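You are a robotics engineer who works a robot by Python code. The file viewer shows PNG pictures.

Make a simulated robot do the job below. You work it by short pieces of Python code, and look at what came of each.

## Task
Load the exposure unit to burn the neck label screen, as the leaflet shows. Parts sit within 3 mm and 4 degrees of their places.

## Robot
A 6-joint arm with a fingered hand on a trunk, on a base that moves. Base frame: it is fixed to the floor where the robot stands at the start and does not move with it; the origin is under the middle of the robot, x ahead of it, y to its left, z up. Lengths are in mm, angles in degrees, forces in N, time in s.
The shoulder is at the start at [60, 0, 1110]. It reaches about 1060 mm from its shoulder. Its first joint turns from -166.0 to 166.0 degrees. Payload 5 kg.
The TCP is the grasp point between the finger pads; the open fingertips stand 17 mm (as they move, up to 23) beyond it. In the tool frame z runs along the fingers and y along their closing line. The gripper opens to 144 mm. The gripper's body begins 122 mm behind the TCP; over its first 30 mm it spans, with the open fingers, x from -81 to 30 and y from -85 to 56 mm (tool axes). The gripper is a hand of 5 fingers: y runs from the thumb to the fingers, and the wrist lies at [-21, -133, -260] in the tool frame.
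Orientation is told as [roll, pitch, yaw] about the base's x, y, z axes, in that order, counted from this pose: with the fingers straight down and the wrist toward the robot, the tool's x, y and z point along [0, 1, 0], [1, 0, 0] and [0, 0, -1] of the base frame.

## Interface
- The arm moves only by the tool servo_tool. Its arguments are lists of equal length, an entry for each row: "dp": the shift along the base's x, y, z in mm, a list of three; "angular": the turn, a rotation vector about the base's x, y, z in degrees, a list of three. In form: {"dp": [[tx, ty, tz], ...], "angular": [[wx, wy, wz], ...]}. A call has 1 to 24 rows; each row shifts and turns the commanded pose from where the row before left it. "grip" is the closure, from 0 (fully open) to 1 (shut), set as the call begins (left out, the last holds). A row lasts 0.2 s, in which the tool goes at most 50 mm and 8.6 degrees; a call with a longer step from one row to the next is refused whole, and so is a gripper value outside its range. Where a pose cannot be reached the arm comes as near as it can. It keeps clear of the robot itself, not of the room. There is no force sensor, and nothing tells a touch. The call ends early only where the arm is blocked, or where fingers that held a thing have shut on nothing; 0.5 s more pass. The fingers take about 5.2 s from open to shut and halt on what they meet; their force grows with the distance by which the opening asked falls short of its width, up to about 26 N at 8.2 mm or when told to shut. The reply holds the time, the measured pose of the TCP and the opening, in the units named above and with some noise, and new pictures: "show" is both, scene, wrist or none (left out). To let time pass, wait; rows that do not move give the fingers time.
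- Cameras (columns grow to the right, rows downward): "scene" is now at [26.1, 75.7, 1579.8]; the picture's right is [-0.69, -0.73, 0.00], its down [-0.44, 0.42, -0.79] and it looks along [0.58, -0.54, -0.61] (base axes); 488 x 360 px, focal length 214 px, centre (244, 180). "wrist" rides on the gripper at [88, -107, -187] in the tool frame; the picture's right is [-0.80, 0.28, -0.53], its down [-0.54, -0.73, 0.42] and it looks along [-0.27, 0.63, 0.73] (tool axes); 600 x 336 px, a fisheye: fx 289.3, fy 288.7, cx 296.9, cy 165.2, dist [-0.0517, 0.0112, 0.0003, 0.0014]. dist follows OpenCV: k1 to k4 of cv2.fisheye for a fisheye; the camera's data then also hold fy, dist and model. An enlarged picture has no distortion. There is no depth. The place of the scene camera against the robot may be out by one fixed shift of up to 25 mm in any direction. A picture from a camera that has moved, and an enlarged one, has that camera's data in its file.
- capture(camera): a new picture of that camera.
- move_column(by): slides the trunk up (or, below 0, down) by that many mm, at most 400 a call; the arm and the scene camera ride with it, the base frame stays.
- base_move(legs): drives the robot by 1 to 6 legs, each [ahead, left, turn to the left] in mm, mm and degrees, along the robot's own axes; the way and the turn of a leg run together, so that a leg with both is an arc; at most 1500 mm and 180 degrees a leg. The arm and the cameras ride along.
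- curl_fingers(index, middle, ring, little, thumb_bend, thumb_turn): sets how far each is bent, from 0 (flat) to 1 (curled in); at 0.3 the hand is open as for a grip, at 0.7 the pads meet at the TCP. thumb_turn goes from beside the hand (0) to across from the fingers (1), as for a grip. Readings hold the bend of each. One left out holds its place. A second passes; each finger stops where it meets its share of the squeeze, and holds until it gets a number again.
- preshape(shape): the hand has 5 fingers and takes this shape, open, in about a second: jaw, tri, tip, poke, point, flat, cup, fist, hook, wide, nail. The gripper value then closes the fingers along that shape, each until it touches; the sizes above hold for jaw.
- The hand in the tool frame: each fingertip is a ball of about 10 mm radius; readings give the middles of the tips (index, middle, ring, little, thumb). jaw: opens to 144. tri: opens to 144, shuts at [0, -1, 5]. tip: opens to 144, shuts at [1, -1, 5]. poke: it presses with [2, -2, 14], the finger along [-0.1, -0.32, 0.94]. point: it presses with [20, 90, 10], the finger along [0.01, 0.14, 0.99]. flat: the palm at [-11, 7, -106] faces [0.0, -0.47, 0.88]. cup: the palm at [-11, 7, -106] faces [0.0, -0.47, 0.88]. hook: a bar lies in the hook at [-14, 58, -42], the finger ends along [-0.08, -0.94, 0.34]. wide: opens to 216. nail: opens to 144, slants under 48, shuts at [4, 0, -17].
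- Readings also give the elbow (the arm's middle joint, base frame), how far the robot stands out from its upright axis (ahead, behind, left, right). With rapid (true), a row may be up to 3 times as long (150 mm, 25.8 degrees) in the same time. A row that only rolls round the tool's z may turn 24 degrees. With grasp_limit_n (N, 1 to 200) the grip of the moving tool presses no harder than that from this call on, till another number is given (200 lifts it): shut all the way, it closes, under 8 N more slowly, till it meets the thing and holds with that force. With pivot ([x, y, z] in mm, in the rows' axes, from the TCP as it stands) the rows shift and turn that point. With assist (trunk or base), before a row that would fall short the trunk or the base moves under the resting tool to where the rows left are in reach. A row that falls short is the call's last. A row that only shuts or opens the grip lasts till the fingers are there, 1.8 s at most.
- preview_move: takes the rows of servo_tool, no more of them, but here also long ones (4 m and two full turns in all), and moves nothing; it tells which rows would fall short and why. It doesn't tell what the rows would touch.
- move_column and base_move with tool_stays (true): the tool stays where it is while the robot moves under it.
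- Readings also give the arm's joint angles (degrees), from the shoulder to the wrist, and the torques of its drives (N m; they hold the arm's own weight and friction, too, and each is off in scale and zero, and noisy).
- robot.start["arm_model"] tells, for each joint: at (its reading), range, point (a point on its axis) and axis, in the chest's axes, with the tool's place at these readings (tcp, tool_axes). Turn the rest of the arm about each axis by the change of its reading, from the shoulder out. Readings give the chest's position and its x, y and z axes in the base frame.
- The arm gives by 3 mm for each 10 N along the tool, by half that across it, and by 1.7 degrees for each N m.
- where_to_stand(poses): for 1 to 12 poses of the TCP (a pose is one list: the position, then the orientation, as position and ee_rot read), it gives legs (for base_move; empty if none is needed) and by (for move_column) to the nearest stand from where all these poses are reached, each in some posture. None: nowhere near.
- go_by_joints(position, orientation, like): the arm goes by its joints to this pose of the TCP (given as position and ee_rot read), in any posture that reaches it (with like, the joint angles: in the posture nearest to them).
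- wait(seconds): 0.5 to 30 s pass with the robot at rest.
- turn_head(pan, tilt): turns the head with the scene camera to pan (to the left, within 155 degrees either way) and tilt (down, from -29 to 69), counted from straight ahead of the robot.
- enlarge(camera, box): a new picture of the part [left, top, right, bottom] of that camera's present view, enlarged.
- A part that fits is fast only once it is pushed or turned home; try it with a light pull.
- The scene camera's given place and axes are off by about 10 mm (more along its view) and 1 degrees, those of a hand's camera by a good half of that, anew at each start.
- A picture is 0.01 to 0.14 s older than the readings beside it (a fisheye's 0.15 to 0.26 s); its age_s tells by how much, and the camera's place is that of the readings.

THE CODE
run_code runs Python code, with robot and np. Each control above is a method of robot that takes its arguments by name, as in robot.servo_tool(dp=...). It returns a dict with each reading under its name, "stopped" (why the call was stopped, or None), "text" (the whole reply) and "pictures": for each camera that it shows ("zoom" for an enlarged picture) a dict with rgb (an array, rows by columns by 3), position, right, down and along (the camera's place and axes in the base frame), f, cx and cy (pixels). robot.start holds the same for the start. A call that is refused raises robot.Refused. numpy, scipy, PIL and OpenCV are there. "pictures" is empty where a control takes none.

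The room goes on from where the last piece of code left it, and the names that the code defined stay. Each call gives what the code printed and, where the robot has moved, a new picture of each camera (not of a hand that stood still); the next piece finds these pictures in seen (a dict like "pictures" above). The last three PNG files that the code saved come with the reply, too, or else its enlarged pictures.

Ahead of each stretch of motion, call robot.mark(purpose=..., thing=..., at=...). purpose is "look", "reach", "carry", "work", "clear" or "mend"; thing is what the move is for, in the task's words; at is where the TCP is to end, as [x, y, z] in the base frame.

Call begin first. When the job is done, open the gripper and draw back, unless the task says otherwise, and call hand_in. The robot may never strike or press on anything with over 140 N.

Request:
begin()

```text
The code runs in /workdir/runs/start0.
t: 0.0
position: [305.0, 237.8, 1382.9]
ee_rot: [0.0, 0.1, 0.0]
width: 143.7
shape: jaw
bend: [0.3, 0.3, 0.3, 0.3, 0.3, 0.97]
fingertips: [[9.0, 81.1, 5.2], [-16.3, 83.4, 5.9], [-39.4, 82.9, 0.4], [-61.0, 79.5, -25.8], [-0.5, -83.2, 2.8]]
joint angles: [-62.6, -25.7, 0.0, 92.4, -70.2, 114.5, 16.9]
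joint torques: [-0.36, -3.9, 0.24, -13.78, -1.39, -2.07, -0.14]
elbow: [5.0, -104.8, 1449.4]
trunk travel left (down, up): [-519.0, 71.0]
robot x, y, heading: [1.7, -0.6, -0.2]
stands out: [413.0, 319.0, 343.0, 319.0]
chest position: [-1.3, 0.2, 1108.8]
chest axes: [[1.0, 0.0, 0.0001], [0.0, 1.0, -0.0007], [-0.0001, 0.0007, 1.0]]
head pan, tilt: [-43.3, 37.5]
at 0 s; pictures: scene, wrist
```

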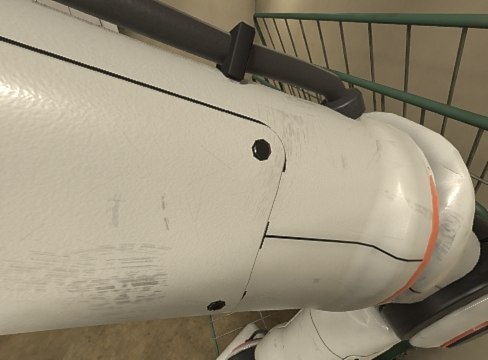

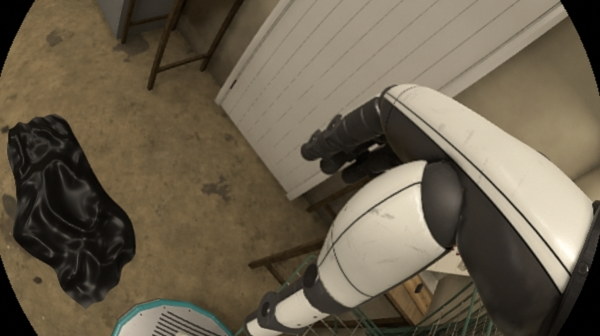

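```python
s=robot.start
for k,v in s.items():
    if k!='pictures' and k!='text': print(k,v)
for k,p in s['pictures'].items():
    print(k,{a:b for a,b in p.items() if a!='rgb'})
print([m for m in dir(robot) if not m.startswith('_')])
```

```text
stopped None
t 0.0
position [305.0, 237.8, 1382.9]
ee_rot [0.0, 0.1, 0.0]
width 143.7
shape jaw
bend [0.3, 0.3, 0.3, 0.3, 0.3, 0.97]
fingertips [[9.0, 81.1, 5.2], [-16.3, 83.4, 5.9], [-39.4, 82.9, 0.4], [-61.0, 79.5, -25.8], [-0.5, -83.2, 2.8]]
joint angles [-62.6, -25.7, 0.0, 92.4, -70.2, 114.5, 16.9]
joint torques [-0.36, -3.9, 0.24, -13.78, -1.39, -2.07, -0.14]
elbow [5.0, -104.8, 1449.4]
trunk travel left (down, up) [-519.0, 71.0]
robot x, y, heading [1.7, -0.6, -0.2]
stands out [413.0, 319.0, 343.0, 319.0]
chest position [-1.3, 0.2, 1108.8]
chest axes [[1.0, 0.0, 0.0001], [0.0, 1.0, -0.0007], [-0.0001, 0.0007, 1.0]]
head pan, tilt [-43.3, 37.5]
arm_model {'at': [-62.58, -25.66, 0.0, 92.39, -70.23, 114.51, 16.91], 'range': [[-164.0, 164.0], [-84.0, 118.0], [0.0, 0.0], [2.0, 147.0], [-164.0, 164.0], [-164.0, 164.0], [-172.0, 172.0]], 'point': [[60.1, -0.6, -171.4], [60.1, -0.8, 0.2], [39.0, -41.6, 95.9], [5.9, -105.6, 336.0], [54.3, -12.4, 423.8], [172.3, 215.0, 534.2], [214.5, 215.1, 478.3]], 'axis': [[-0.0001, 0.0007, -1.0], [-0.8876, 0.4605, 0.0004], [0.0, 0.0, 0.0], [-0.8876, 0.4605, 0.0004], [0.4231, 0.8152, 0.3956], [0.0998, 0.8289, -0.5504], [0.6018, 0.0006, -0.7987]], 'slides': [False, False, False, False, False, False, False], 'tcp': [305.6, 236.5, 274.0], 'tool_axes': [[0.0, 1.0, 0.0007], [1.0, 0.0, -0.0001], [-0.0001, 0.0007, -1.0]]}
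scene {'position': array([  26.1,   75.7, 1579.8]), 'right': array([-6.857e-01, -7.279e-01,  4.000e-04]), 'down': array([-0.443 ,  0.4169, -0.7937]), 'along': array([ 0.5776, -0.5444, -0.6083]), 'f': 213.6, 'cx': 244.0, 'cy': 180.0, 'age_s': 0.047}
wrist {'position': array([ 196.6,  325.2, 1570.8]), 'right': array([ 0.2824, -0.7962,  0.5351]), 'down': array([-0.7256, -0.5422, -0.4238]), 'along': array([ 0.6275, -0.2687, -0.7308]), 'f': 289.3, 'cx': 296.9, 'cy': 165.2, 'fy': 288.7, 'dist': array([-0.0517,  0.0112,  0.0003,  0.0014]), 'model': 'fisheye', 'age_s': 0.228}
['Refused', 'start']
at 0 s; pictures: none, as the robot has not moved
```

```python
from PIL import Image
import cv2
def save(p,name,scale=1):
    im=Image.fromarray(p['rgb'] if isinstance(p,dict) else p)
    if scale!=1: im=im.resize((int(im.width*scale),int(im.height*scale)),Image.LANCZOS)
    im.save(name)
robot.mark(purpose="look",thing="exposure unit",at=[305,238,1383])
r=robot.turn_head(pan=60,tilt=30)
save(r['pictures']['scene'],'a.png',2)
print(r['text'])
```

```text
t: 2.2
position: [304.9, 237.4, 1382.5]
ee_rot: [-0.1, 0.1, 0.0]
width: 143.7
shape: jaw
bend: [0.3, 0.3, 0.3, 0.3, 0.3, 0.97]
fingertips: [[9.0, 81.1, 5.2], [-16.3, 83.4, 5.9], [-39.4, 82.9, 0.4], [-61.0, 79.5, -25.8], [-0.5, -83.2, 2.8]]
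joint angles: [-62.6, -25.7, 0.0, 92.5, -70.2, 114.5, 16.9]
joint torques: [-1.19, -4.02, 0.18, -14.01, -1.35, -2.0, -0.11]
elbow: [4.5, -104.8, 1445.6]
trunk travel left (down, up): [-519.0, 71.0]
robot x, y, heading: [1.7, -0.6, -0.2]
stands out: [413.0, 319.0, 343.0, 319.0]
chest position: [-1.3, 0.2, 1108.8]
chest axes: [[1.0, 0.0, 0.0001], [0.0, 1.0, -0.0007], [-0.0001, 0.0007, 1.0]]
head pan, tilt: [59.9, 30.0]
at 2 s; pictures: scene, wrist, a.png
```

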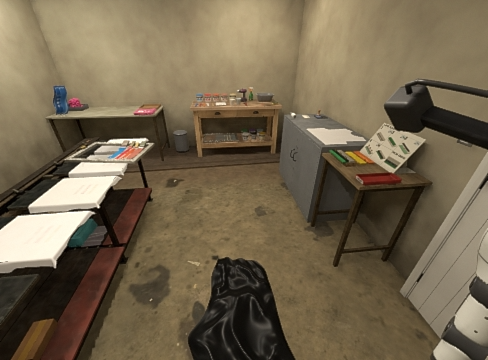

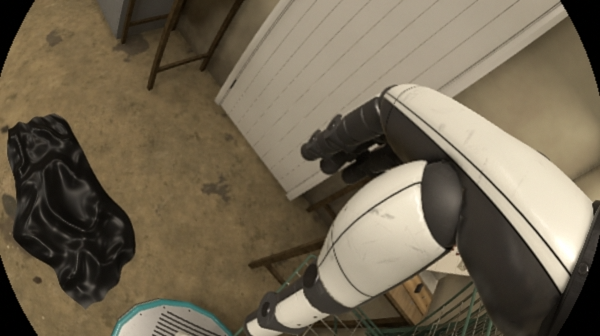

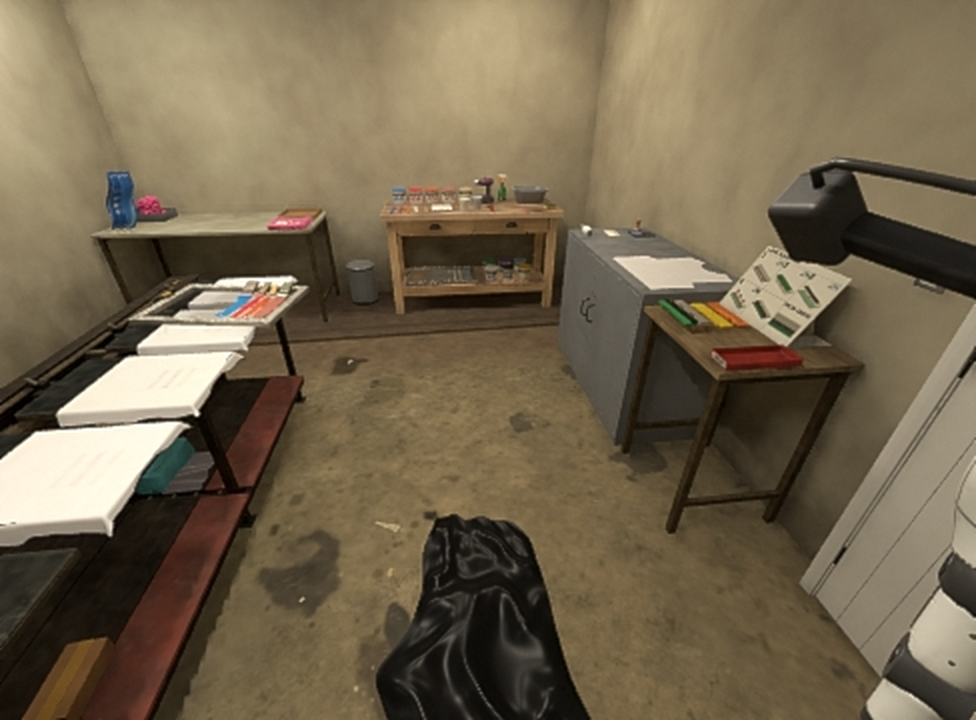

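```python
r=robot.enlarge(camera='scene',box=[315,115,435,205]); z=r['pictures']['zoom']; print({a:b for a,b in z.items() if a!='rgb'},z['rgb'].shape); save(z,'a.png',2)
r=robot.enlarge(camera='scene',box=[355,120,430,176]); z=r['pictures']['zoom']; save(z,'b.png',2)
print({a:b for a,b in seen['scene'].items() if a!='rgb'})
```

```text
{'position': array([   2.6,  265.3, 1595.8]), 'right': array([ 8.653e-01, -5.013e-01,  5.000e-04]), 'down': array([-0.2502, -0.4326, -0.8662]), 'along': array([ 0.4345,  0.7493, -0.4998]), 'f': 854.5, 'cx': -280.0, 'cy': 260.0, 'age_s': 0.024} (360, 488, 3)
{'position': array([   2.6,  265.3, 1595.8]), 'right': array([ 8.653e-01, -5.013e-01,  5.000e-04]), 'down': array([-0.2502, -0.4326, -0.8662]), 'along': array([ 0.4345,  0.7493, -0.4998]), 'f': 213.6, 'cx': 244.0, 'cy': 180.0, 'age_s': 0.024}
at 2 s; pictures: a.png, b.png
```

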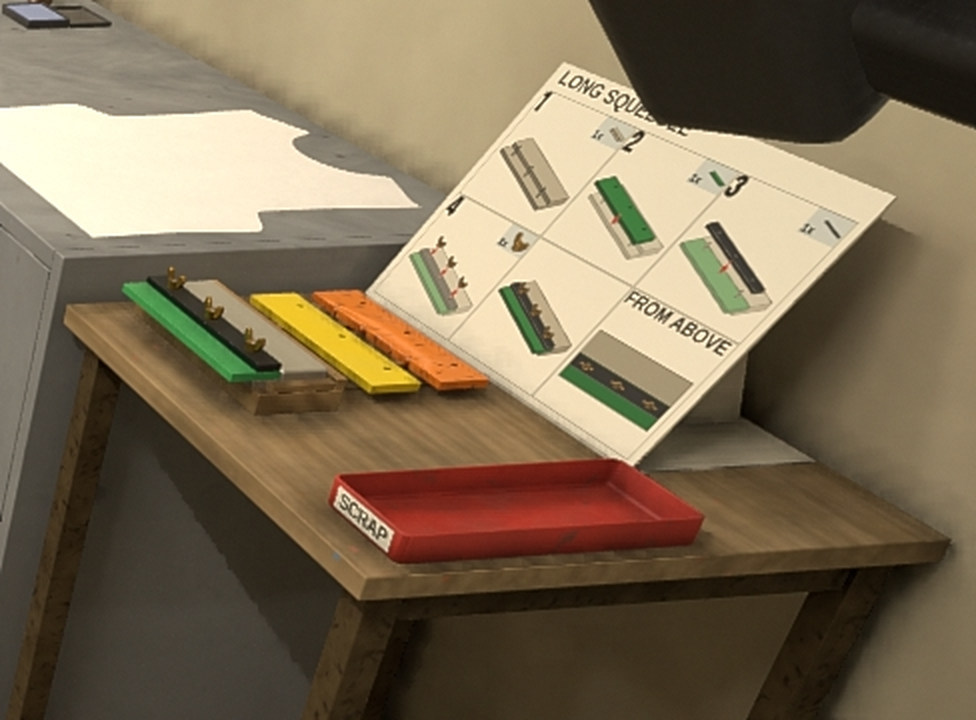

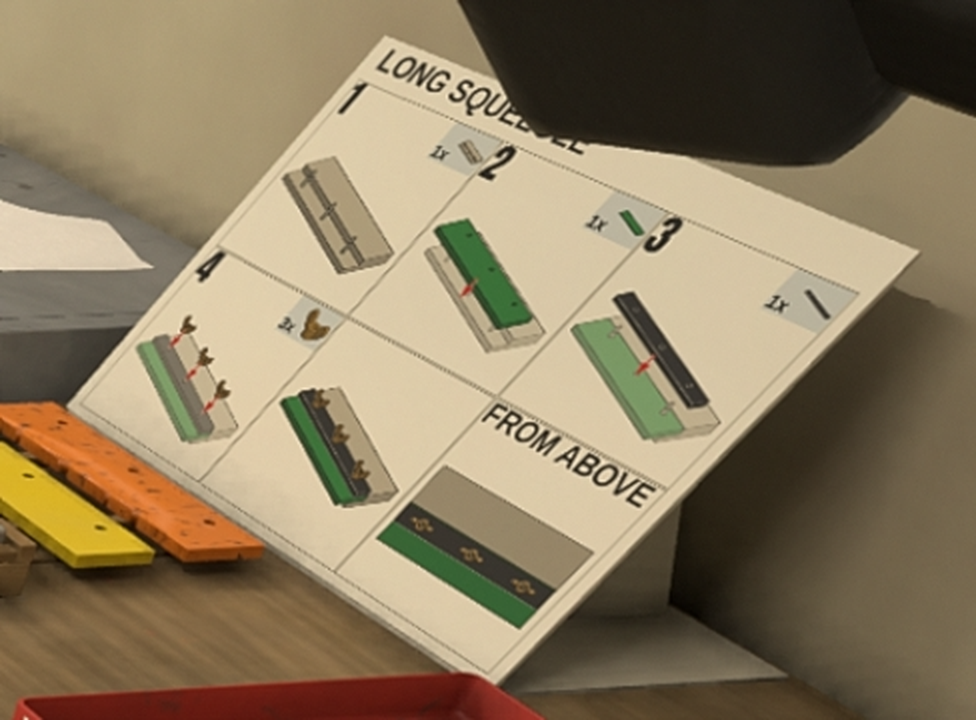

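```python
views={'p60':seen['scene']}
r=robot.turn_head(pan=150,tilt=30)
views['p150']=r['pictures']['scene']
save(r['pictures']['scene'],'a.png',2)
print({a:b for a,b in r['pictures']['scene'].items() if a!='rgb'})
```

```text
{'position': array([-168.6,  219.7, 1595.8]), 'right': array([ 5.009e-01,  8.655e-01, -5.000e-04]), 'down': array([ 0.4323, -0.2507, -0.8662]), 'along': array([-0.7498,  0.4336, -0.4997]), 'f': 213.6, 'cx': 244.0, 'cy': 180.0, 'age_s': 0.016}
at 4 s; pictures: scene, wrist, a.png
```

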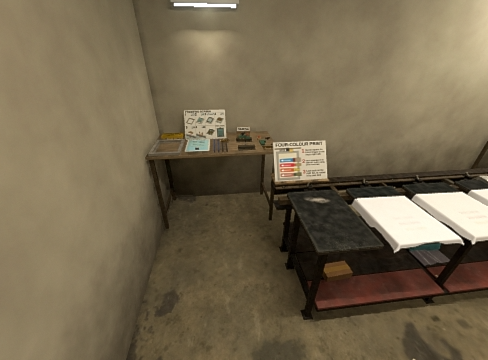

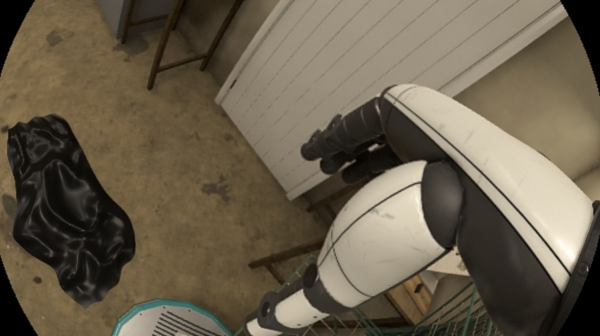

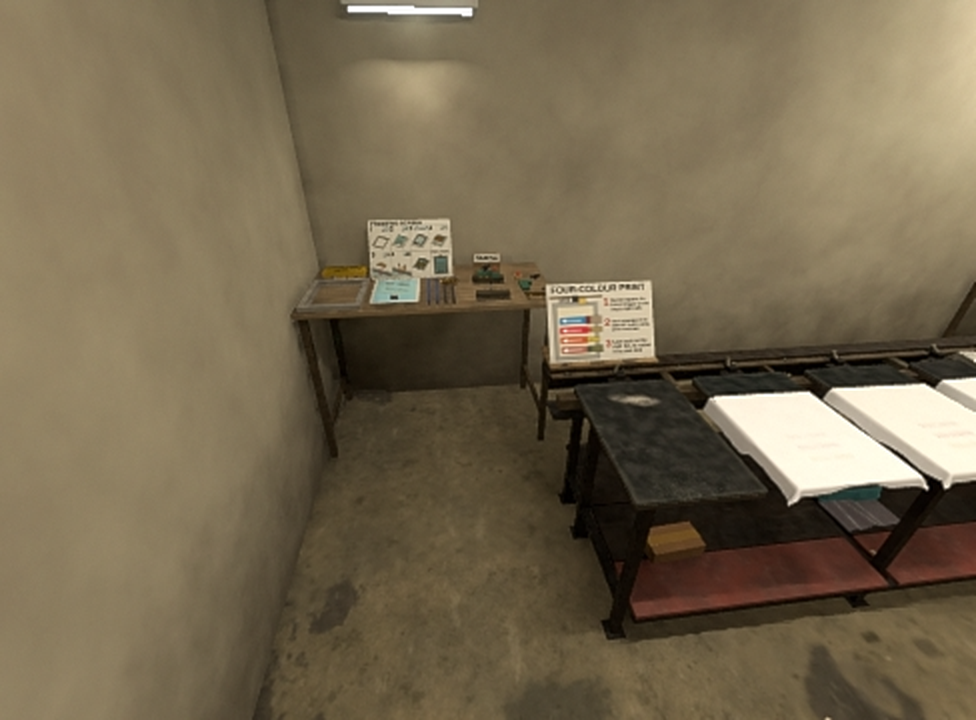

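```python
def zoom(box,name,cam='scene',scale=2):
    r=robot.enlarge(camera=cam,box=box); z=r['pictures']['zoom']; save(z,name,scale); return z
z=zoom([140,95,280,175],'a.png')
z=zoom([175,105,240,155],'b.png')
```

```text
at 4 s; pictures: a.png, b.png
```

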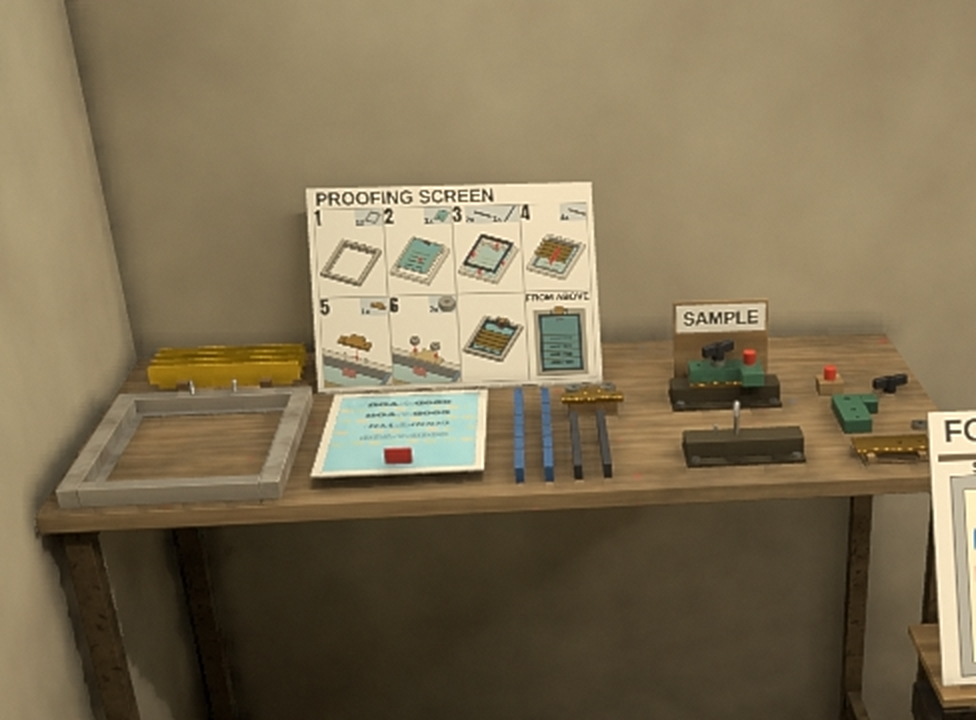

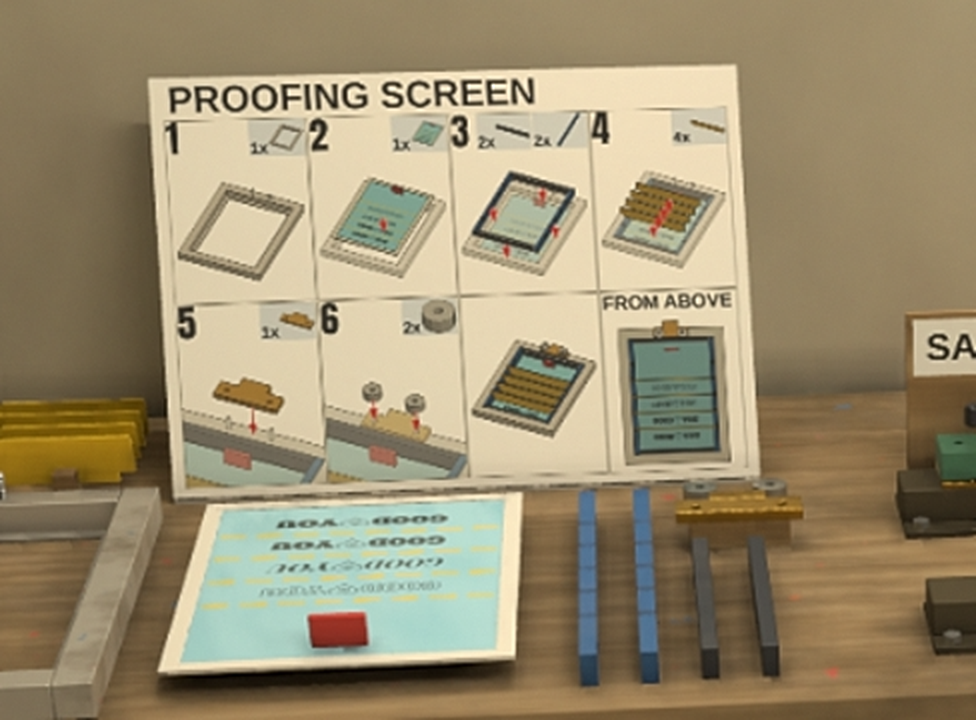

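```python
r=robot.turn_head(pan=-110,tilt=30)
views['m110']=r['pictures']['scene']
save(r['pictures']['scene'],'a.png',2)
print({a:b for a,b in r['pictures']['scene'].items() if a!='rgb'})
```

```text
{'position': array([-103.1,   39.3, 1595.9]), 'right': array([-9.394e-01,  3.429e-01, -4.000e-04]), 'down': array([ 0.1713,  0.4683, -0.8668]), 'along': array([-0.2971, -0.8143, -0.4987]), 'f': 213.6, 'cx': 244.0, 'cy': 180.0, 'age_s': 0.031}
at 8 s; pictures: scene, wrist, a.png
```

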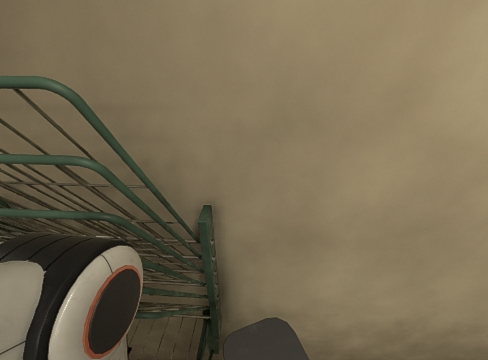

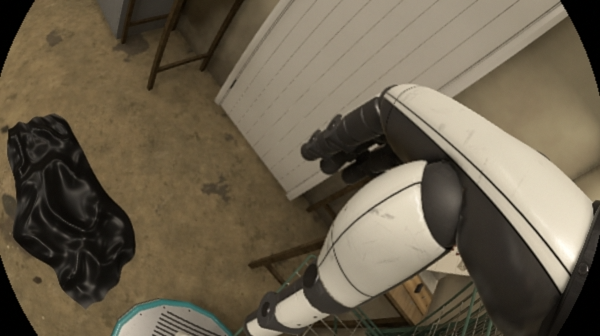

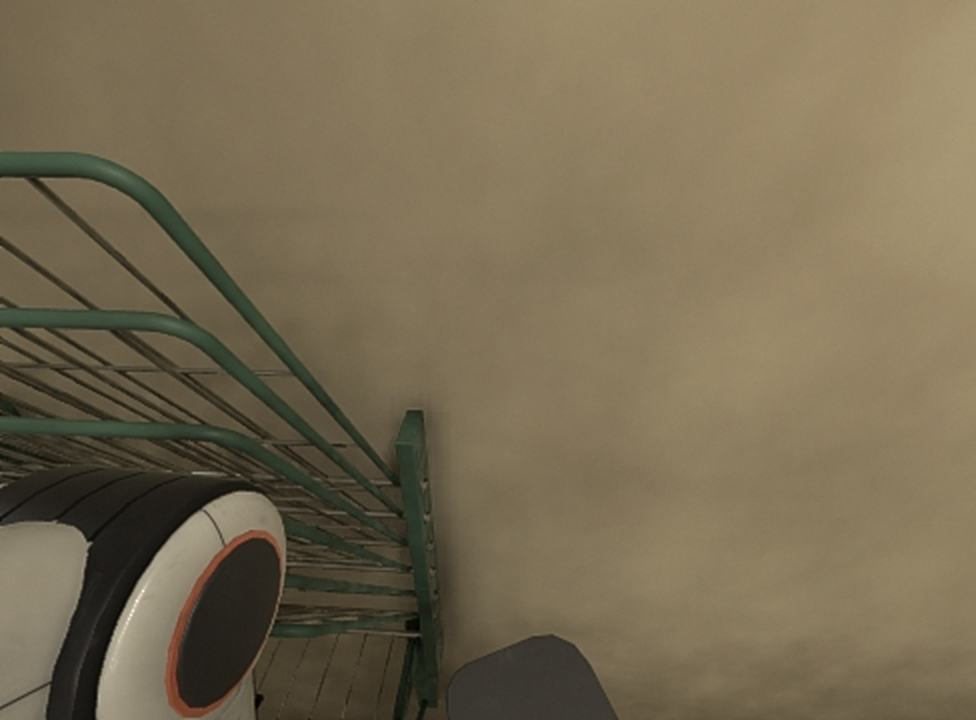

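```python
r=robot.turn_head(pan=-10,tilt=30)
views['m10']=r['pictures']['scene']
save(r['pictures']['scene'],'a.png',2)
print({a:b for a,b in r['pictures']['scene'].items() if a!='rgb'})
z=zoom([230,170,520,336],'b.png','wrist')
```

```text
{'position': array([  63.2,  135.3, 1595.9]), 'right': array([-1.727e-01, -9.850e-01,  7.000e-04]), 'down': array([-0.4916,  0.0856, -0.8666]), 'along': array([ 0.8536, -0.15  , -0.499 ]), 'f': 213.6, 'cx': 244.0, 'cy': 180.0, 'age_s': 0.034}
at 10 s; pictures: scene, wrist, a.png, b.png
```

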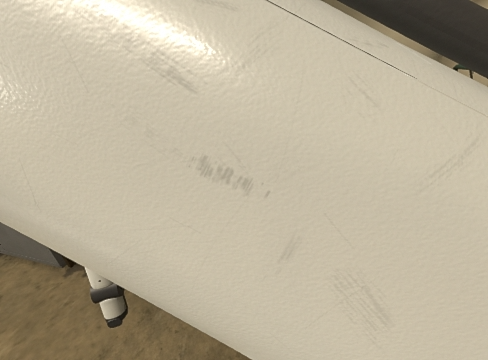

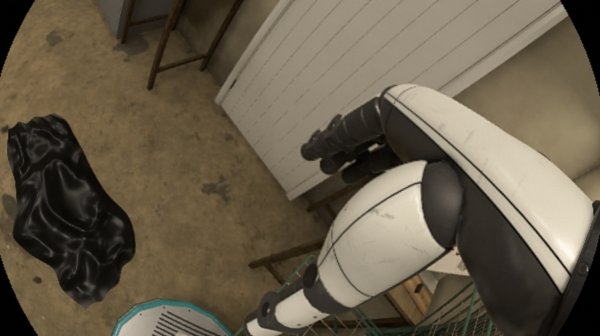

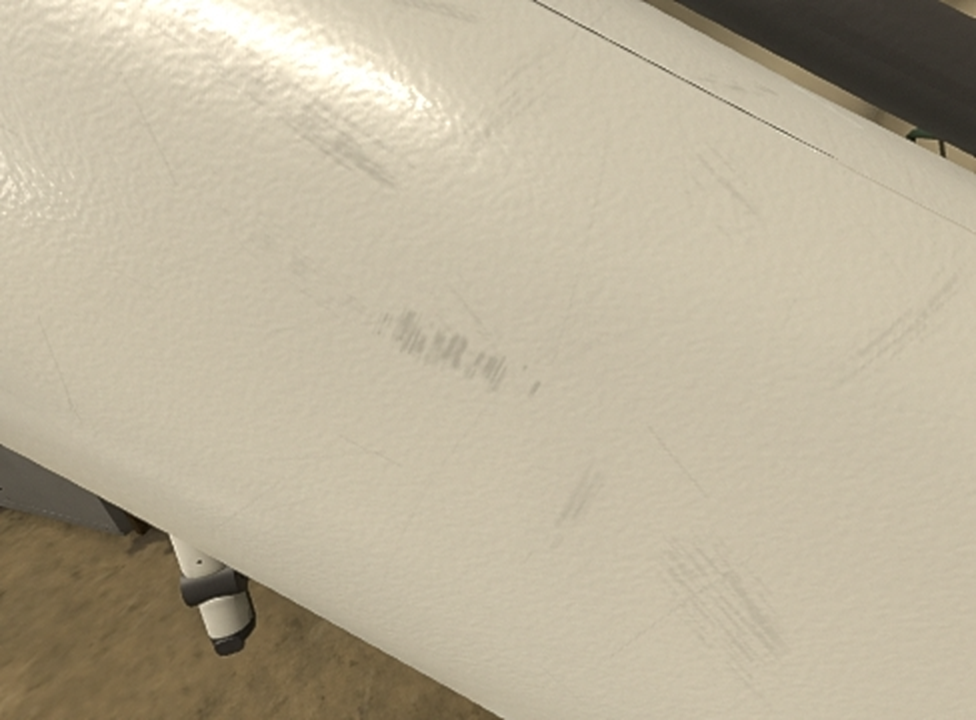

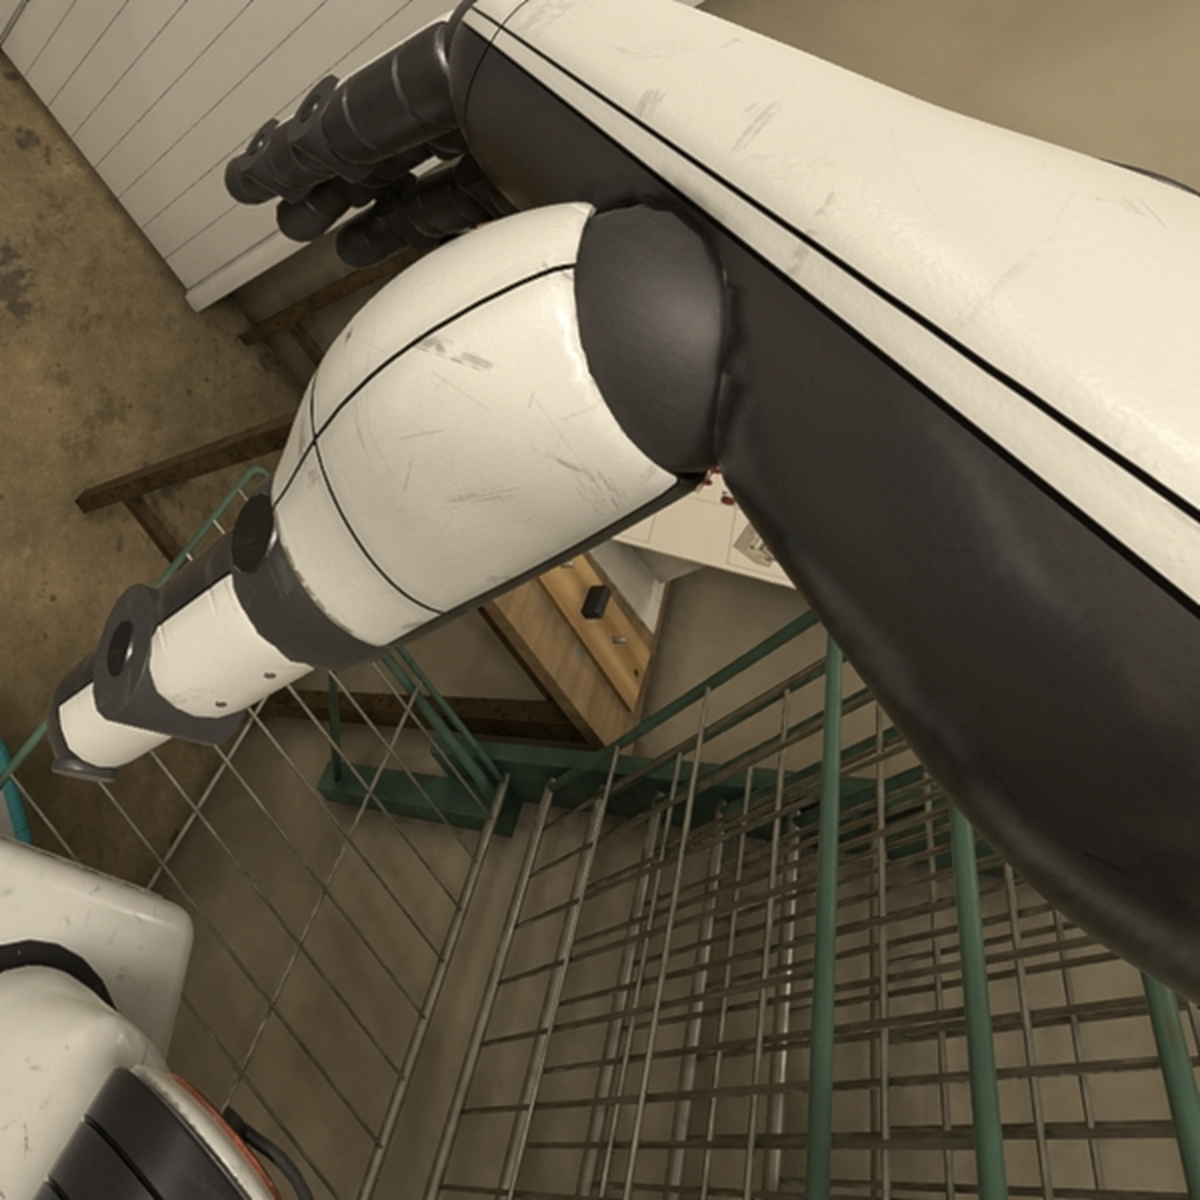

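```python
from scipy.spatial.transform import Rotation as Rot
np.set_printoptions(precision=1,suppress=True,linewidth=150)
def ray(p,u,v):
    if p.get('model')=='fisheye':
        K=np.array([[p['f'],0,p['cx']],[0,p['fy'],p['cy']],[0,0,1.]])
        xd=(u-p['cx'])/p['f']; yd=(v-p['cy'])/p['fy']; td=np.hypot(xd,yd); k=p['dist']; t=td
        for _ in range(20):
            t-= (t*(1+k[0]*t**2+k[1]*t**4+k[2]*t**6+k[3]*t**8)-td)/(1+3*k[0]*t**2+5*k[1]*t**4+7*k[2]*t**6+9*k[3]*t**8)
        d=np.array([np.sin(t)*xd/max(td,1e-9),np.sin(t)*yd/max(td,1e-9),np.cos(t)])
    else:
        d=np.array([(u-p['cx'])/p['f'],(v-p['cy'])/p.get('fy',p['f']),1.])
    w=d[0]*np.array(p['right'])+d[1]*np.array(p['down'])+d[2]*np.array(p['along'])
    return w/np.linalg.norm(w)
def hit(p,u,v,z=0):
    d=ray(p,u,v); o=np.array(p['position']); return o+d*(z-o[2])/d[2]
def proj(p,X):
    X=np.atleast_2d(X)-np.array(p['position'])
    x=X@np.array(p['right']);y=X@np.array(p['down']);z=X@np.array(p['along'])
    if p.get('model')=='fisheye':
        r=np.hypot(x,y);t=np.arctan2(r,z);k=p['dist'];td=t*(1+k[0]*t**2+k[1]*t**4+k[2]*t**6+k[3]*t**8)
        return np.c_[p['cx']+p['f']*td*x/r,p['cy']+p['fy']*td*y/r]
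    return np.c_[p['cx']+p['f']*x/z,p['cy']+p.get('fy',p['f'])*y/z]
p=views['p60']
for n,(u,v) in dict(sq_leg1=(672,530),sq_leg2=(768,520),sq_leg3=(625,452),door=(803,585),cab=(560,350),cloth1=(440,520),cloth2=(520,525),cloth3=(380,680),bench1=(400,313),bench2=(548,307),press1=(303,402),press2=(248,525),corner=(575,300)).items(): print(n,hit(p,u/2,v/2))
p=views['p150']
for n,(u,v) in dict(wall1=(250,718),wall2=(330,460),leg=(613,637),leg2=(566,502),back=(440,390)).items(): print(n,hit(p,u/2,v/2))
p=seen['wrist']
for n,(u,v) in dict(door1=(217,103),door2=(290,200),leg1=(250,266),leg2=(308,210),cloth1=(10,125),cloth2=(65,118),cloth3=(135,240),cloth4=(85,307),cloth5=(20,240)).items(): print(n,hit(p,u,v))
print(z['rgb'].shape)
for n,(u,v) in dict(corner=(605,750),e=(482,610),c2=(655,650),).items(): print(n,hit(z,u/2,v/2,800))
for n,(u,v) in dict(leg=(265,705),leg1=(80,505),leg2=(243,340),wallbase=(160,880)).items(): print(n,hit(z,u/2,v/2,0))
```

```text
sq_leg1 [1340.1  948.1    0. ]
sq_leg2 [1761.2  766.4    0. ]
sq_leg3 [1533.1 1417.4    0. ]
door [1573.5  518.8    0. ]
cab [1953.7 2511.8    0. ]
cloth1 [ 474.1 1511.3   -0. ]
cloth2 [ 772.8 1307.1    0. ]
cloth3 [  42.  1032.1    0. ]
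bench1 [1121.9 3815.6    0. ]
bench2 [2390.9 3245.5    0. ]
press1 [  98.5 2784.7    0. ]
press2 [-280.9 1916.9    0. ]
corner [2728.9 3253.8    0. ]
wall1 [-1036.7  -117.2     0. ]
wall2 [-2063.4   344.2     0. ]
leg [-654.1 1007.9   -0. ]
leg2 [-1211.2  1249.4     0. ]
back [-2377.3  1127.3     0. ]
door1 [1607.6  492.6    0. ]
door2 [1249.5 -299.3    0. ]
leg1 [ 693.7 -209.4    0. ]
leg2 [1258.4 -454.2    0. ]
cloth1 [ 523.1 1563.     0. ]
cloth2 [ 811.  1259.8    0. ]
cloth3 [481.2 441.3   0. ]
cloth4 [  2.1 515.4   0. ]
cloth5 [  66.7 1013.     0. ]
(600, 600, 3)
corner [ 473.4 -742.9  800. ]
e [ 557.4 -504.6  800. ]
c2 [ 639.9 -864.4  800. ]
leg [ 504.9 -758.     0. ]
leg1 [ 690.4 -210.9    0. ]
leg2 [1248.6 -454.4    0. ]
wallbase [ 179.2 -617.7    0. ]
at 10 s; pictures: none, as the robot has not moved
```

```python
am=robot.start['arm_model']
J=[0,1,3,4,5,6]
AT=np.array(am['at']);PT=np.array(am['point']);AX=np.array(am['axis']);RG=np.array(am['range'])
TC=np.array(am['tcp']);TA=np.array(am['tool_axes']).T
def fk(q):
    R=np.eye(3);t=np.zeros(3);pts=[]
    for i in J:
        pts.append(R@PT[i]+t)
        Ri=Rot.from_rotvec(AX[i]/np.linalg.norm(AX[i])*np.radians(q[i]-AT[i])).as_matrix()
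        t=t+R@(PT[i]-Ri@PT[i]);R=R@Ri
    return R@TC+t,R@TA,np.array(pts)
from scipy.optimize import least_squares
R0=np.array([[0,1,0],[1,0,0],[0,0,-1.]]).T
def rpy2R(r): return Rot.from_euler('xyz',r,degrees=True).as_matrix()@R0
def R2rpy(R): return Rot.from_matrix(R@R0.T).as_euler('xyz',degrees=True)
def ik(p,R,q0):
    def full(x):
        q=np.zeros(7);q[J]=x;return q
    def f(x):
        pp,RR,_=fk(full(x));return np.r_[pp-p,300*Rot.from_matrix(RR@R.T).as_rotvec()]
    x0=np.clip(np.array(q0,float)[J],RG[J,0]+.01,RG[J,1]-.01)
    s=least_squares(f,x0,bounds=(RG[J,0],RG[J,1]),max_nfev=60)
    return full(s.x),np.linalg.norm(s.fun)
def allik(p,R,n=30):
    rs=np.random.RandomState(0);out=[]
    for _ in range(n):
        q,e=ik(p,R,rs.uniform(RG[:,0],RG[:,1]))
        if e<1 and not any(np.abs(q-o).max()<3 for o in out): out.append(q)
    return out
print(fk(np.zeros(7)))
ch=np.array(robot.start['chest position'])
for tgt in ([305,238,1383],[350,240,1250],[400,240,1100],[450,240,1000],[300,450,1100],[550,0,1000]):
    q,e=ik(np.array(tgt)-ch,R0,AT);print(tgt,q,round(e,1),(fk(q)[2]+ch)[2:].tolist().__repr__()[:0],np.round((fk(q)[2]+ch)[2:]).tolist())
for q in allik(np.array([600,0,-200.]),R0): print(q,np.round(fk(q)[2][2:]).tolist())
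save(robot.start['pictures']['scene'],'a.png',2)
z2=zoom([420,220,490,290],'b.png','wrist')
z3=zoom([370,255,450,335],'c.png','wrist')
```

```text
(array([ 110.4,   19.7, 1052.2]), array([[ 0. , -0.8,  0.6],
       [ 1. , -0. , -0. ],
       [ 0. ,  0.6,  0.8]]), array([[  60.1,   -0.6, -171.4],
       [  60. ,   -0.7,    0.2],
       [  99.3,   -1. ,  353.9],
       [  60.3,   -1.1,  485.1],
       [  60.3,   -1.3,  764.1],
       [  60.2,   -1.3,  834.1]]))
[305, 238, 1383] [-62.6 -25.4   0.   92.2 -70.3 114.5  16.9] 0.0  [[5.0, -104.0, 1445.0], [54.0, -11.0, 1533.0], [172.0, 217.0, 1643.0], [214.0, 217.0, 1587.0]]
[350, 240, 1250] [-54.3 -28.7   0.  114.1 -56.2  87.3  32.1] 0.0  [[-20.0, -111.0, 1438.0], [54.0, -7.0, 1488.0], [217.0, 219.0, 1510.0], [259.0, 219.0, 1454.0]]
[400, 240, 1100] [-46.5 -22.6   0.  130.7 -50.4  58.5  48.5] 0.0  [[-10.0, -73.0, 1451.0], [84.0, 26.0, 1447.0], [267.0, 219.0, 1360.0], [309.0, 219.0, 1304.0]]
[450, 240, 1000] [-40.4  -9.4   0.  134.6 -55.1  38.8  64.1] 0.0  [[44.0, -13.0, 1464.0], [143.0, 71.0, 1421.0], [317.0, 219.0, 1260.0], [359.0, 219.0, 1204.0]]
[300, 450, 1100] [-75.9   0.7   0.  109.1 -61.8  77.8  69.3] 0.0  [[70.0, 41.0, 1462.0], [103.0, 174.0, 1455.0], [167.0, 429.0, 1360.0], [209.0, 429.0, 1304.0]]
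[550, 0, 1000] [  3.3  -6.2   0.  131.4   1.1  20.7 -13.9] 0.0  [[60.0, -1.0, 1465.0], [189.0, -8.0, 1421.0], [417.0, -21.0, 1260.0], [459.0, -21.0, 1204.0]]
[  2.9  10.8   0.  127.5  18.3   5.8 -23.4] [[165.0, -6.0, 340.0], [281.0, -12.0, 268.0], [467.0, -21.0, 60.0], [509.0, -21.0, 4.0]]
[   2.9   10.8    0.   127.4 -158.9   -5.9  159.6] [[165.0, -6.0, 340.0], [281.0, -12.0, 268.0], [467.0, -21.0, 60.0], [509.0, -21.0, 4.0]]
at 10 s; pictures: a.png, b.png, c.png
```

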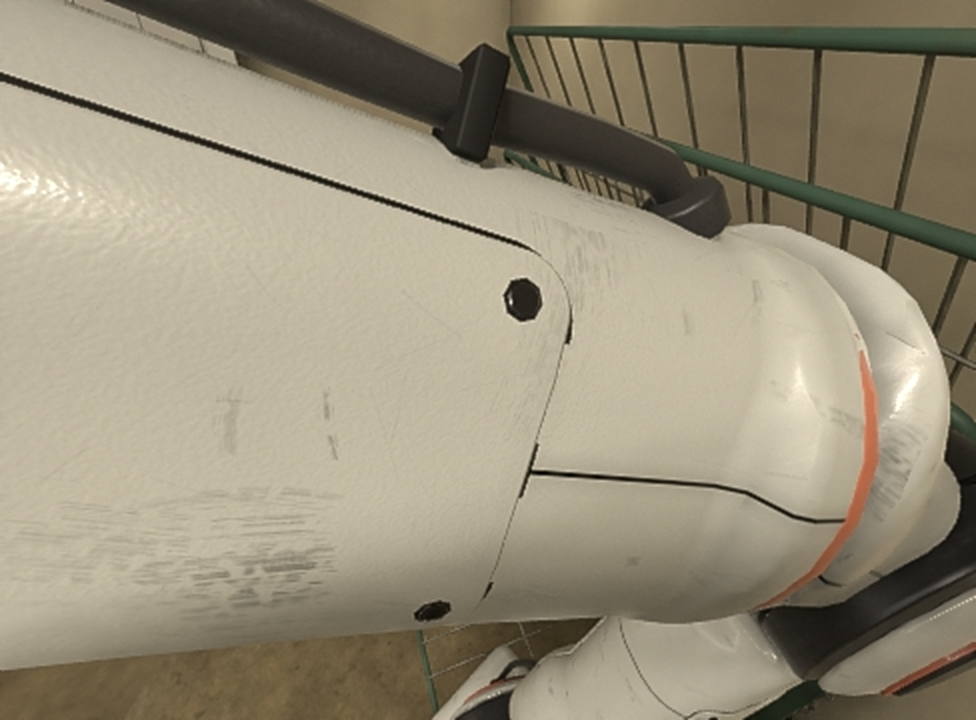

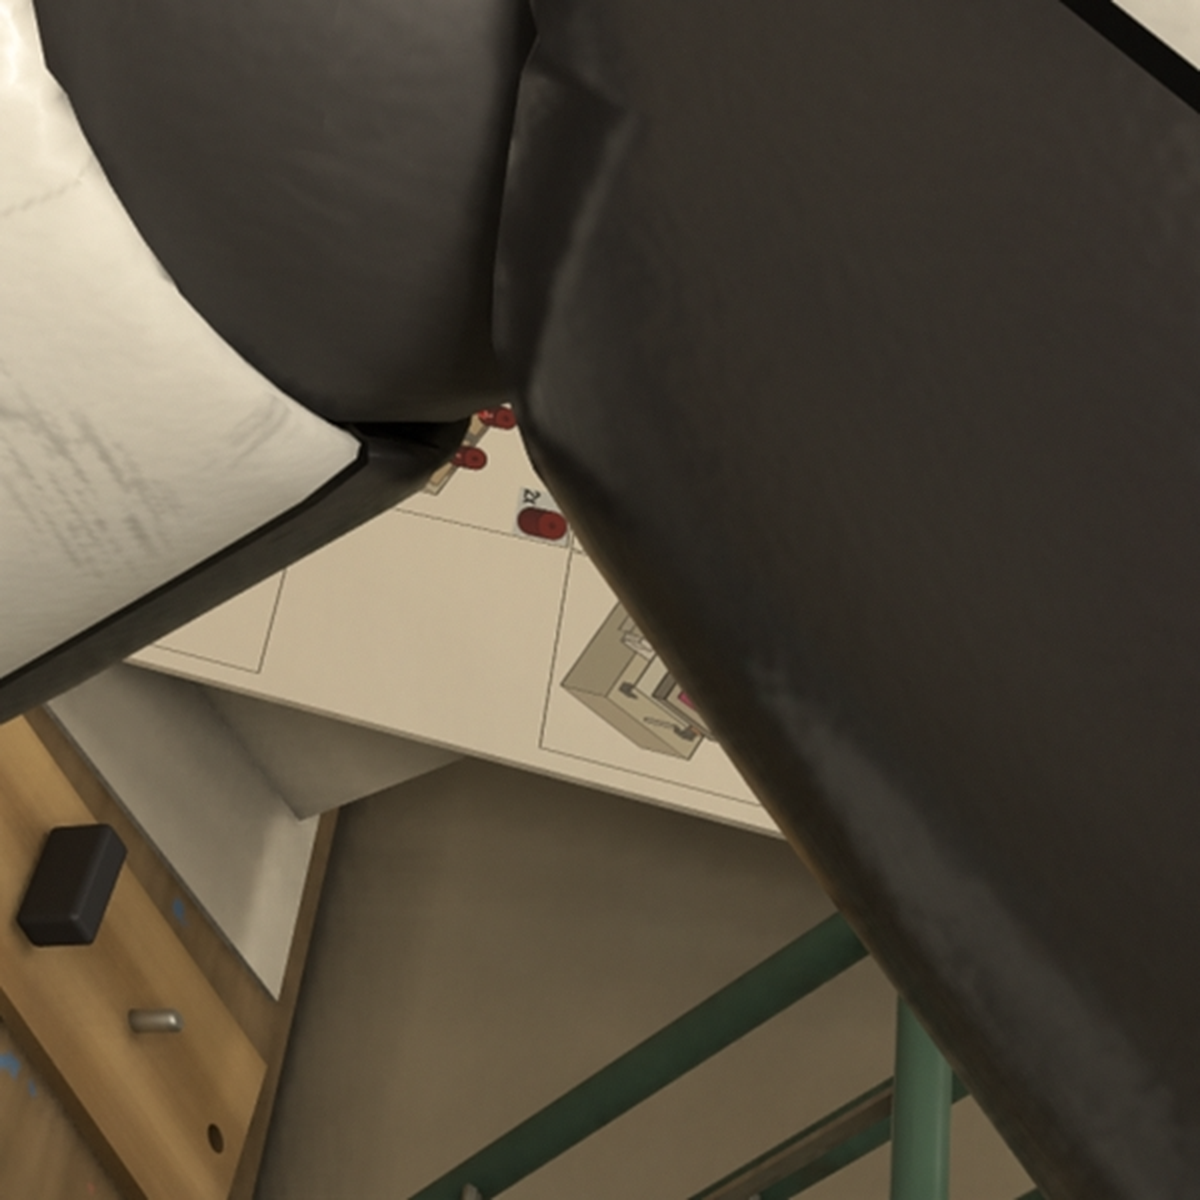

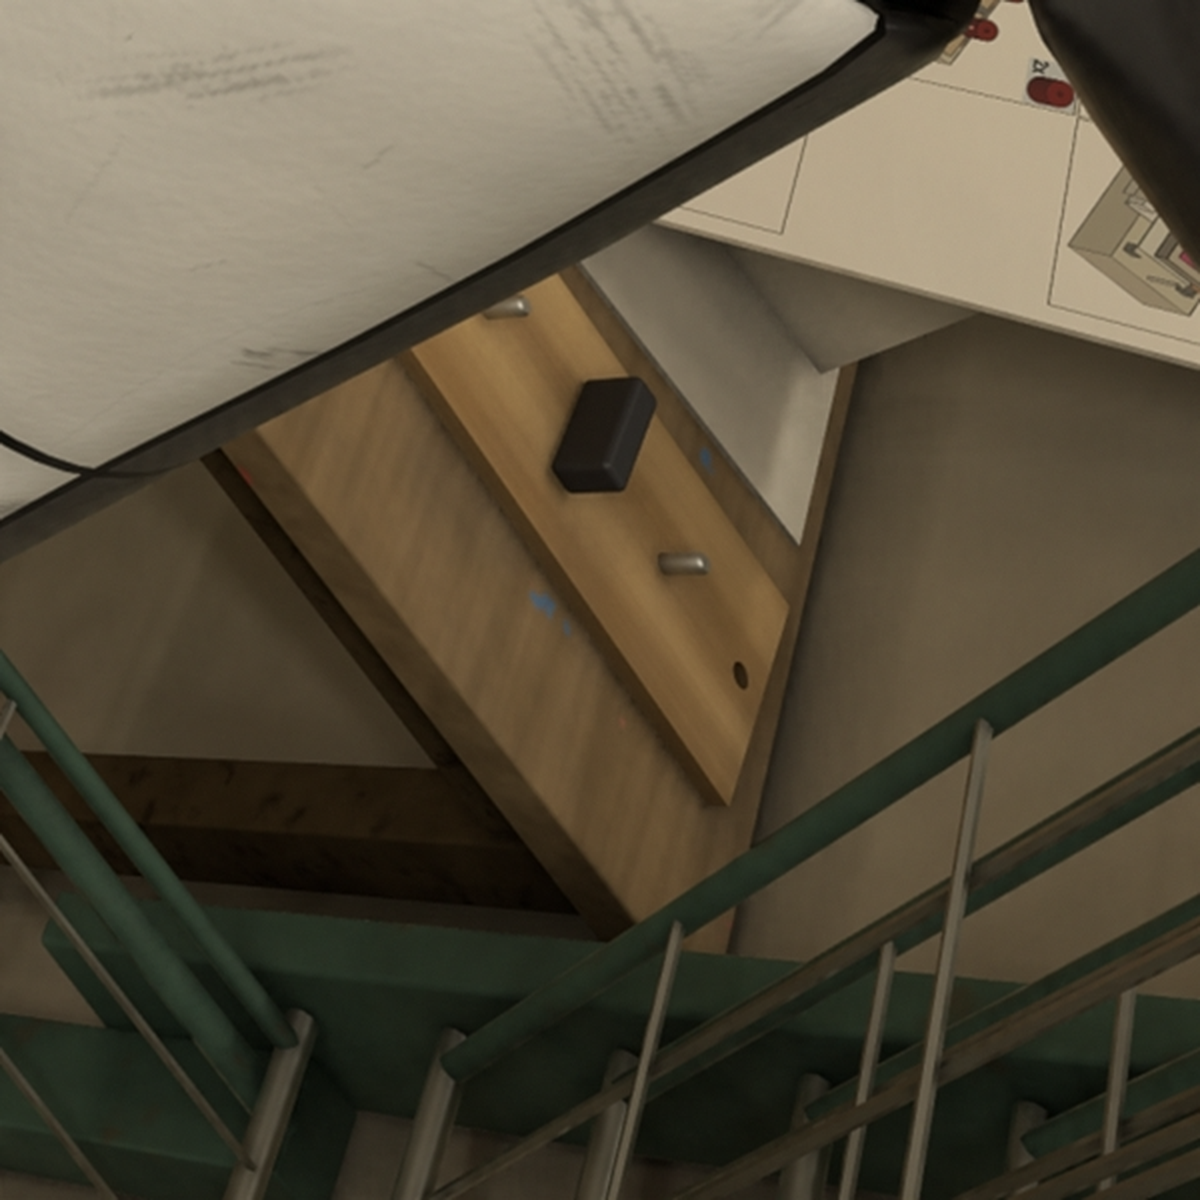

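```python
TH=np.radians(-24.0)
EX=np.array([np.cos(TH),np.sin(TH),0]);EY=np.array([-np.sin(TH),np.cos(TH),0]);EZ=np.array([0,0,1.])
def room(P): P=np.array(P,float);return np.array([P@EX,P@EY,P[2]])
def world(P): return P[0]*EX+P[1]*EY+P[2]*EZ
def topview(p,x0,x1,y0,y1,z,s,grid=None):
    xs=np.arange(x0,x1,s);ys=np.arange(y1,y0,-s);X,Y=np.meshgrid(xs,ys)
    P=X.reshape(-1,1)*EX+Y.reshape(-1,1)*EY+z*EZ
    uv=proj(p,P).astype(np.float32)
    fr=((P-p['position'])@p['along'])>0
    uv[~fr]=-5
    im=cv2.remap(p['rgb'],uv[:,0].reshape(X.shape)-.5,uv[:,1].reshape(X.shape)-.5,cv2.INTER_CUBIC)
    if grid:
        for x in np.arange(np.ceil(x0/grid)*grid,x1,grid):
            c=int((x-x0)/s);im[::3,c]=(0,255,255);cv2.putText(im,str(int(x)),(c+2,12),0,.4,(255,255,0))
        for y in np.arange(np.ceil(y0/grid)*grid+ (grid if y0%grid==0 else 0),y1,grid):
            c=int((y1-y)/s);im[c,::3]=(0,255,255);cv2.putText(im,str(int(y)),(2,c-2),0,.4,(255,255,0))
    return im
save(topview(seen['wrist'],-600,1600,-700,1700,0,2.5,200),'a.png')
def hitY(p,u,v,Y):
    d=ray(p,u,v);o=p['position'];return room(o+d*(Y-o@EY)/(d@EY))
print('hinge',hitY(z,250,392,-480),hitY(z,275,393,-480),hitY(z,168,388,-480))
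for h in (500,600,700): print(h,room(hit(z,130,235,h)),room(hit(z,0,390,h)))
p=views['m110'];print('post',hitY(p,205,222,-480))
z4=zoom([100,230,300,336],'b.png','wrist')
```

```text
hinge [ 665.5 -480.   661.2] [ 672.1 -480.   740.4] [ 640.6 -480.   329.8]
500 [778.9  10.8 500. ] [229.4  18.4 500. ]
600 [710.5  45.  600. ] [212.4  51.9 600. ]
700 [642.2  79.2 700. ] [195.4  85.3 700. ]
post [  37.6 -480.  1175.5]
at 10 s; pictures: a.png, b.png
```

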